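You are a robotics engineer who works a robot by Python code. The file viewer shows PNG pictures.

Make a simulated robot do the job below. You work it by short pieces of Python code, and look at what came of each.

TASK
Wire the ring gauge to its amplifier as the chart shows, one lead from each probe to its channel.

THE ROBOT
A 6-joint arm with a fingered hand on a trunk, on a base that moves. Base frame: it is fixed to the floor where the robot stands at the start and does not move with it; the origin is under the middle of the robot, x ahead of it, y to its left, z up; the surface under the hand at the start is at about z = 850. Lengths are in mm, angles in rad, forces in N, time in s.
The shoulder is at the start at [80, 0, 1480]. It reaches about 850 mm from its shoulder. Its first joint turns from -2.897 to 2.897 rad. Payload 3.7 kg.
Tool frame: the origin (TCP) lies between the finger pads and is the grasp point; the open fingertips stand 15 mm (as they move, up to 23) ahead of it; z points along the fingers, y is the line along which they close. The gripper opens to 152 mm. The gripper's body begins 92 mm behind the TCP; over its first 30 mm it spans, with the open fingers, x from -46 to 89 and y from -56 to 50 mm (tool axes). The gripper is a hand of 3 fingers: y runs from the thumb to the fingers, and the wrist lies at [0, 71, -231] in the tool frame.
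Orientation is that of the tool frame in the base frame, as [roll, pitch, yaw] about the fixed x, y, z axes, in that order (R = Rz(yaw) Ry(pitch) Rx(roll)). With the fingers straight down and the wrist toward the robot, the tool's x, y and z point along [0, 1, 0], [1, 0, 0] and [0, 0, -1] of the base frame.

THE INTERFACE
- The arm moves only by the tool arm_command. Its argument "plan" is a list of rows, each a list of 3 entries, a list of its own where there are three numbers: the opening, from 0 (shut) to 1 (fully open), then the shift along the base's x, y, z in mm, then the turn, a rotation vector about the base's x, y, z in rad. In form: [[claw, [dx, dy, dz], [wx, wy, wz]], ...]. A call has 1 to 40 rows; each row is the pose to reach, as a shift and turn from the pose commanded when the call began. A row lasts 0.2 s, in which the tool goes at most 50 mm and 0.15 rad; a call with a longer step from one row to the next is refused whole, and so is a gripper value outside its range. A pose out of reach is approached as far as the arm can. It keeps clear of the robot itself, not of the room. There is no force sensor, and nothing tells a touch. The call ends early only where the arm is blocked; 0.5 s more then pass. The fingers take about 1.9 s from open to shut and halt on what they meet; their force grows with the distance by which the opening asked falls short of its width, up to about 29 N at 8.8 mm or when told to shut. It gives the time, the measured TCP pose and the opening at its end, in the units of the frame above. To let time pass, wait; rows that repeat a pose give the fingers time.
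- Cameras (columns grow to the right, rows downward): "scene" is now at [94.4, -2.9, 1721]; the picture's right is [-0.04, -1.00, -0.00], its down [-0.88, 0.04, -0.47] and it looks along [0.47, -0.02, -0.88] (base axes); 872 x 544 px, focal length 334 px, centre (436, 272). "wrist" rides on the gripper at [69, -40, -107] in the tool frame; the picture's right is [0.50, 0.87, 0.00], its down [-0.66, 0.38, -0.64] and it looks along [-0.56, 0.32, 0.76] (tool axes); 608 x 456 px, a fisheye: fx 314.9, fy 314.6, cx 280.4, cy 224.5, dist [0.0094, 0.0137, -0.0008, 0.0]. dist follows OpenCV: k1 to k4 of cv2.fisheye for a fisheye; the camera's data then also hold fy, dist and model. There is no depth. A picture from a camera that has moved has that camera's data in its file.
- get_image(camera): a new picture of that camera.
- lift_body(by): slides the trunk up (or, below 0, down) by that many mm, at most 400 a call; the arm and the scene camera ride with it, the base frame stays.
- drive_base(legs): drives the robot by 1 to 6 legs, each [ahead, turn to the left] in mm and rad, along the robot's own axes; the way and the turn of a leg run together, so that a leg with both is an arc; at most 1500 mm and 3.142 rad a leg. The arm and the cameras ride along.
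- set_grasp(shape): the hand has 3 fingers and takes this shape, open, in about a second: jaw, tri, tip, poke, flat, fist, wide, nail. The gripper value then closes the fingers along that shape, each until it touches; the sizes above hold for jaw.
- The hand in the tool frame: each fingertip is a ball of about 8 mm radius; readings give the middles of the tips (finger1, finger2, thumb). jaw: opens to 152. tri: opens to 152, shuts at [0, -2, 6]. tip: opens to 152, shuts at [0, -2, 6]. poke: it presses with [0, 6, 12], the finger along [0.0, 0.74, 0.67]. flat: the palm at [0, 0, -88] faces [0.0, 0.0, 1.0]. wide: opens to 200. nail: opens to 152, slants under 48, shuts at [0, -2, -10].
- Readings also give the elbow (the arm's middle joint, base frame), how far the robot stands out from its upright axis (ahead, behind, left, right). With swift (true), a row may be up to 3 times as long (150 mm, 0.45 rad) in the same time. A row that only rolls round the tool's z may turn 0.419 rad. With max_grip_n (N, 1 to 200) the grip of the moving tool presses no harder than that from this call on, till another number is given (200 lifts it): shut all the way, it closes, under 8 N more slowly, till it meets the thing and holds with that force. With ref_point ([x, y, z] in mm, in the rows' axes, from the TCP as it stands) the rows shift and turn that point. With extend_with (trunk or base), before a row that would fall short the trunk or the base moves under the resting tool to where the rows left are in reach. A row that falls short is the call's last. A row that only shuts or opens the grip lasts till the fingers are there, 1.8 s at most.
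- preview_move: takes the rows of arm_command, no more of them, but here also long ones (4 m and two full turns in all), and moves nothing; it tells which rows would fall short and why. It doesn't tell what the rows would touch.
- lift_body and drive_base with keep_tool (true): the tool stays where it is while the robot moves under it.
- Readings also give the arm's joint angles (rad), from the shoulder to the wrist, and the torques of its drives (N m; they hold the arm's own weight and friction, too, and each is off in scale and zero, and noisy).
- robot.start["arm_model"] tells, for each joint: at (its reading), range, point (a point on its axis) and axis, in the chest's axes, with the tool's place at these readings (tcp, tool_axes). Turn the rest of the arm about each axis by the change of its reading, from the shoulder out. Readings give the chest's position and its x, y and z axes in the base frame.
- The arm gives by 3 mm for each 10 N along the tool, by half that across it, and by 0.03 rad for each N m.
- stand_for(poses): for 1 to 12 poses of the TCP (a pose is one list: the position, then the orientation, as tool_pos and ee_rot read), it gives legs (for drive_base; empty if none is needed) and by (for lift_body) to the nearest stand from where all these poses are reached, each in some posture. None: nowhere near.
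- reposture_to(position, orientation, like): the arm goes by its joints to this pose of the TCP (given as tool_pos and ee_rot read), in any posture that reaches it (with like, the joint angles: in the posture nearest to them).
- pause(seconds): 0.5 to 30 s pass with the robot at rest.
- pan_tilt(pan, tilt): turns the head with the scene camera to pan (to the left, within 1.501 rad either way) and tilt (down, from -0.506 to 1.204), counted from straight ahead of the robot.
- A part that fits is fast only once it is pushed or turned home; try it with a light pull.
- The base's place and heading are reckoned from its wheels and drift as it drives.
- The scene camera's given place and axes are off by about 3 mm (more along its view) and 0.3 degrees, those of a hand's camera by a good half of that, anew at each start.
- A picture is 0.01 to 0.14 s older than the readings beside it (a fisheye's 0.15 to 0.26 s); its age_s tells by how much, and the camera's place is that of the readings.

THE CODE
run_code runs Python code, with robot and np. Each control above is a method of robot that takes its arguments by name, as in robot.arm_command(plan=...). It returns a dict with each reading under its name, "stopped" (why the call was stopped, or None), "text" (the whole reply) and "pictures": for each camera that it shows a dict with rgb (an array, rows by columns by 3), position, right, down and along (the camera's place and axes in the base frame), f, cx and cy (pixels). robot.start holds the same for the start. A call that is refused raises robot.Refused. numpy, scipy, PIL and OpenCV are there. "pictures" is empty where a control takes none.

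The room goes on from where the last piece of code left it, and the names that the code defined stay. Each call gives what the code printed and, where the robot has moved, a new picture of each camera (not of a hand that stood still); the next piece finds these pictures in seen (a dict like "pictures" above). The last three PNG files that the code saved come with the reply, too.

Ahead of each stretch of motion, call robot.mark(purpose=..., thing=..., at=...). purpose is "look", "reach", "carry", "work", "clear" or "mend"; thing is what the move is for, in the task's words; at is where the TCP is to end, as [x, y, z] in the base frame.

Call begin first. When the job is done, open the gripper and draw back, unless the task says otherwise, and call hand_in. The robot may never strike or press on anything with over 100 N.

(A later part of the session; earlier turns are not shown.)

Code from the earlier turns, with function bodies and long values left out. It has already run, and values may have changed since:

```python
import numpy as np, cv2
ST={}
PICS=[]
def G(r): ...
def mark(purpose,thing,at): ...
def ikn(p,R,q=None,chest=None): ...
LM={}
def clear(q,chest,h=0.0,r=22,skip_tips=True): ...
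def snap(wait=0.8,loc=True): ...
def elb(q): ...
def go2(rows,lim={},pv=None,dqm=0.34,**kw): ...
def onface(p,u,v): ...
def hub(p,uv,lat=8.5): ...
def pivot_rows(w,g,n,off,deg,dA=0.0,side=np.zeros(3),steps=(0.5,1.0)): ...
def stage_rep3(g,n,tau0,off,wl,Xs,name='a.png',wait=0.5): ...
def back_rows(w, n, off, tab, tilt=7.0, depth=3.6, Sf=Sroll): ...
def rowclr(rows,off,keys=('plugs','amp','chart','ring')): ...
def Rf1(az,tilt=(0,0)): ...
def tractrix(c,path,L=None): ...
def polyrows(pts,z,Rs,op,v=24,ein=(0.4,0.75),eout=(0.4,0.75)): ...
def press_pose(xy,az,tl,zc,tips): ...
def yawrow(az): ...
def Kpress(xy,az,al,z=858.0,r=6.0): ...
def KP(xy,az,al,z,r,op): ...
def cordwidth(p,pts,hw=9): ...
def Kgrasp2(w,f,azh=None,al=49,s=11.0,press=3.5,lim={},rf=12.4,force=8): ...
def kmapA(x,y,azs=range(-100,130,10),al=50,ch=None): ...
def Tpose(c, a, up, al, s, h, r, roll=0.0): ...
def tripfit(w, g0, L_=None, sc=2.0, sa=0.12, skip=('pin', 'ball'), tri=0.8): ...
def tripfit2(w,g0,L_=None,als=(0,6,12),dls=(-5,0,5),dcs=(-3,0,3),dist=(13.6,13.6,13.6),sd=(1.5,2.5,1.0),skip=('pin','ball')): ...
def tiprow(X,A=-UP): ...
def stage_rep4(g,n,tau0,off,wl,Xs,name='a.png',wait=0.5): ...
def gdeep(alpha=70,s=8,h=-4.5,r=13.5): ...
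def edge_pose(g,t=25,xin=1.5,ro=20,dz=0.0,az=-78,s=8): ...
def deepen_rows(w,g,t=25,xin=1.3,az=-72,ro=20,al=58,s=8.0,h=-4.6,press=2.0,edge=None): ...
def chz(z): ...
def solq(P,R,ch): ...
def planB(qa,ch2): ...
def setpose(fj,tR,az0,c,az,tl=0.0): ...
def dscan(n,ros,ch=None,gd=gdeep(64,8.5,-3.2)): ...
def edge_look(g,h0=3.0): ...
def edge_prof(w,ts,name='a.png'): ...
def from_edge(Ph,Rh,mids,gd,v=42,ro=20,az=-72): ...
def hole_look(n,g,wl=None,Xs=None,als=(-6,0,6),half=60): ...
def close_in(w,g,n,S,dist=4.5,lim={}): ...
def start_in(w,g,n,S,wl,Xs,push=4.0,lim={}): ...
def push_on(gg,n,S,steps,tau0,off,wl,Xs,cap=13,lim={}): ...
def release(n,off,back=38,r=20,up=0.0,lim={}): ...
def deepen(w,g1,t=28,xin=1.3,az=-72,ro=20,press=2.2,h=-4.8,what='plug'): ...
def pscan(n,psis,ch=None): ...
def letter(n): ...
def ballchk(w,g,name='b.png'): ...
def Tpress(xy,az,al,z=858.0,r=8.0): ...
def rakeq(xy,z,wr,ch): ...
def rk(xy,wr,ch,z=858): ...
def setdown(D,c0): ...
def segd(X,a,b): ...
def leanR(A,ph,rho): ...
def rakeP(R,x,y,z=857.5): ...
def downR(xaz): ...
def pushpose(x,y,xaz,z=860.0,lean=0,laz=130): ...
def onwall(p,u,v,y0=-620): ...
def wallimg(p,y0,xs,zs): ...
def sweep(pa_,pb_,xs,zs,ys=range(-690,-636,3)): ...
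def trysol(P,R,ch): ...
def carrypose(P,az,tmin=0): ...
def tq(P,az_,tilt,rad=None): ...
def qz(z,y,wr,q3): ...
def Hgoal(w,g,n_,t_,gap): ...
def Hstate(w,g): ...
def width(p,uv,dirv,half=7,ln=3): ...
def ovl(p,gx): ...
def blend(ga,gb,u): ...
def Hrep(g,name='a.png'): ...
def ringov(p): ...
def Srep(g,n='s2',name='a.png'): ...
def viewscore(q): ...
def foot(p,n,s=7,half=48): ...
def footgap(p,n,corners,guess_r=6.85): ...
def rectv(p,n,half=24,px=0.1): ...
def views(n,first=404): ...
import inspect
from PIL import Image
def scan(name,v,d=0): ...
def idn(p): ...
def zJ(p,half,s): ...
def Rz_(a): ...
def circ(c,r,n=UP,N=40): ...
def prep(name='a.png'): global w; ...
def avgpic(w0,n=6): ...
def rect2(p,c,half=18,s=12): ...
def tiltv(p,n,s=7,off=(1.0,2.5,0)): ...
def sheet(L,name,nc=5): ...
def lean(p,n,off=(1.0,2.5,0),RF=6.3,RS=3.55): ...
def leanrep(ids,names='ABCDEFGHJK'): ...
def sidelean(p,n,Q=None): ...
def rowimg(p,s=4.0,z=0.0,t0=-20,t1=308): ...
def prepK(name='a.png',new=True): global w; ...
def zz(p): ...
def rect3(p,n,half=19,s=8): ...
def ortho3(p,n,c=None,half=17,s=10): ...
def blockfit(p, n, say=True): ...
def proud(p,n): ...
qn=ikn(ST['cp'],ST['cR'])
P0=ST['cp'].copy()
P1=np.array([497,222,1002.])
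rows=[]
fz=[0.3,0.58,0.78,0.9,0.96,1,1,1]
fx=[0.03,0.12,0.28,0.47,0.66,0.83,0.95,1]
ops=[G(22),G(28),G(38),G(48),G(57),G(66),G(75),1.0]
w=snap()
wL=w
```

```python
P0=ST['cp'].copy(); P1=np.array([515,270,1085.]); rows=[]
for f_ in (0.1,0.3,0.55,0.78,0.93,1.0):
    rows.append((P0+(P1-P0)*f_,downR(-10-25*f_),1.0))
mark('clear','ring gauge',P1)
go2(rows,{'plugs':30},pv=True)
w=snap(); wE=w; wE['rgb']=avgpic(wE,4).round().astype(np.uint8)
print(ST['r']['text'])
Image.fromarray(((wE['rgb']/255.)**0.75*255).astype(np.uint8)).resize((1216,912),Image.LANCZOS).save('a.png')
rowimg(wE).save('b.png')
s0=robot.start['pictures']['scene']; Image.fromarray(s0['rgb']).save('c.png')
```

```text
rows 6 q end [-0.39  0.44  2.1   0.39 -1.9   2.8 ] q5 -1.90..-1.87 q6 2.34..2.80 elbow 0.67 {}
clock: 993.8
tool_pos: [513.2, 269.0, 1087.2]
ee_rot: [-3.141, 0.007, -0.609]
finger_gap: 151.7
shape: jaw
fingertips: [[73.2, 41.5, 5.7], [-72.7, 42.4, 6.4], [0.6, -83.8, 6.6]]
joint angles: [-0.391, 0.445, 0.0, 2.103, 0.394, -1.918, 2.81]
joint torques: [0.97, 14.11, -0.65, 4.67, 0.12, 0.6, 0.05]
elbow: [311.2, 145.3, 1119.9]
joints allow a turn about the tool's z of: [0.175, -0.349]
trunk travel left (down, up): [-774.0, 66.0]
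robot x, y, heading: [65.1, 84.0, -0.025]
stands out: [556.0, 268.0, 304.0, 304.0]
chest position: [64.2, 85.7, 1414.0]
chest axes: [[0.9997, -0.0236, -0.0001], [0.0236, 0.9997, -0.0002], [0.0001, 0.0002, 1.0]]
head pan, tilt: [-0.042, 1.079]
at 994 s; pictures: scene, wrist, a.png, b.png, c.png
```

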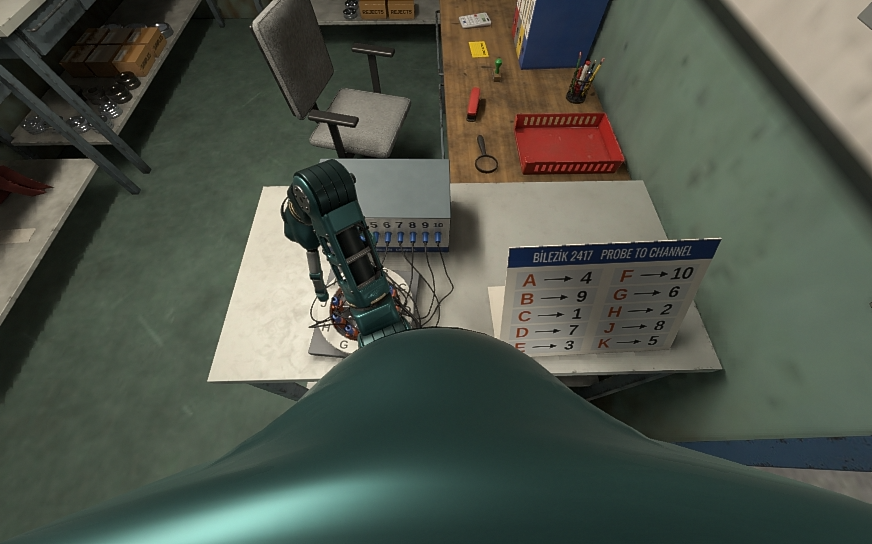

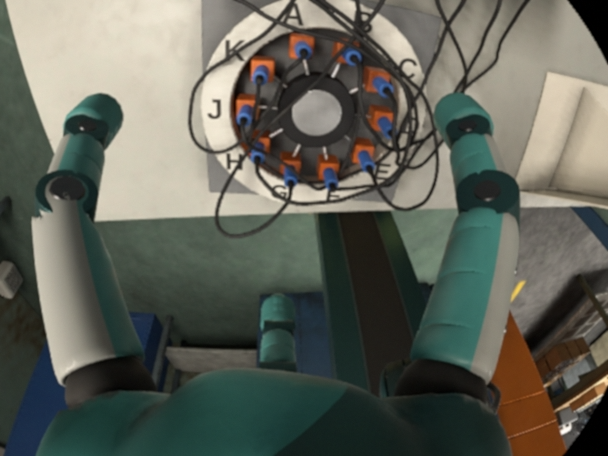

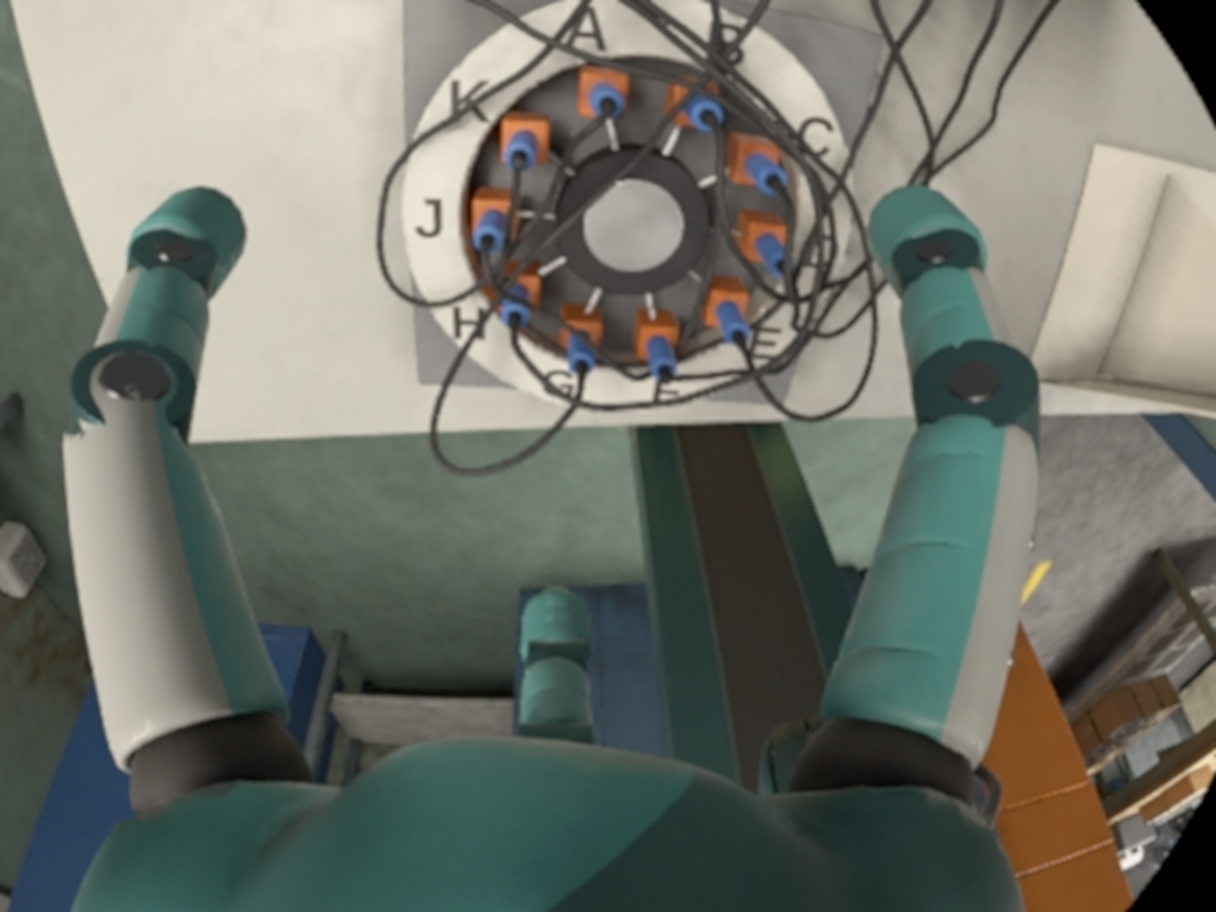

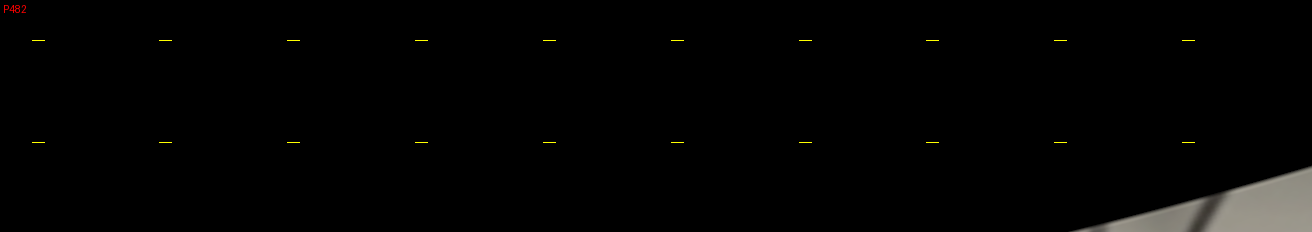

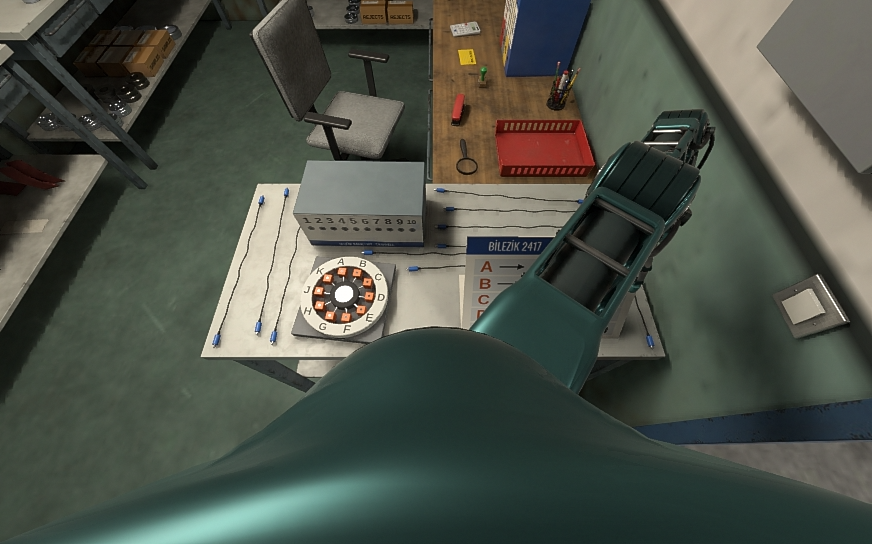

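Request:
hand_in()

```text
Handed in.
```

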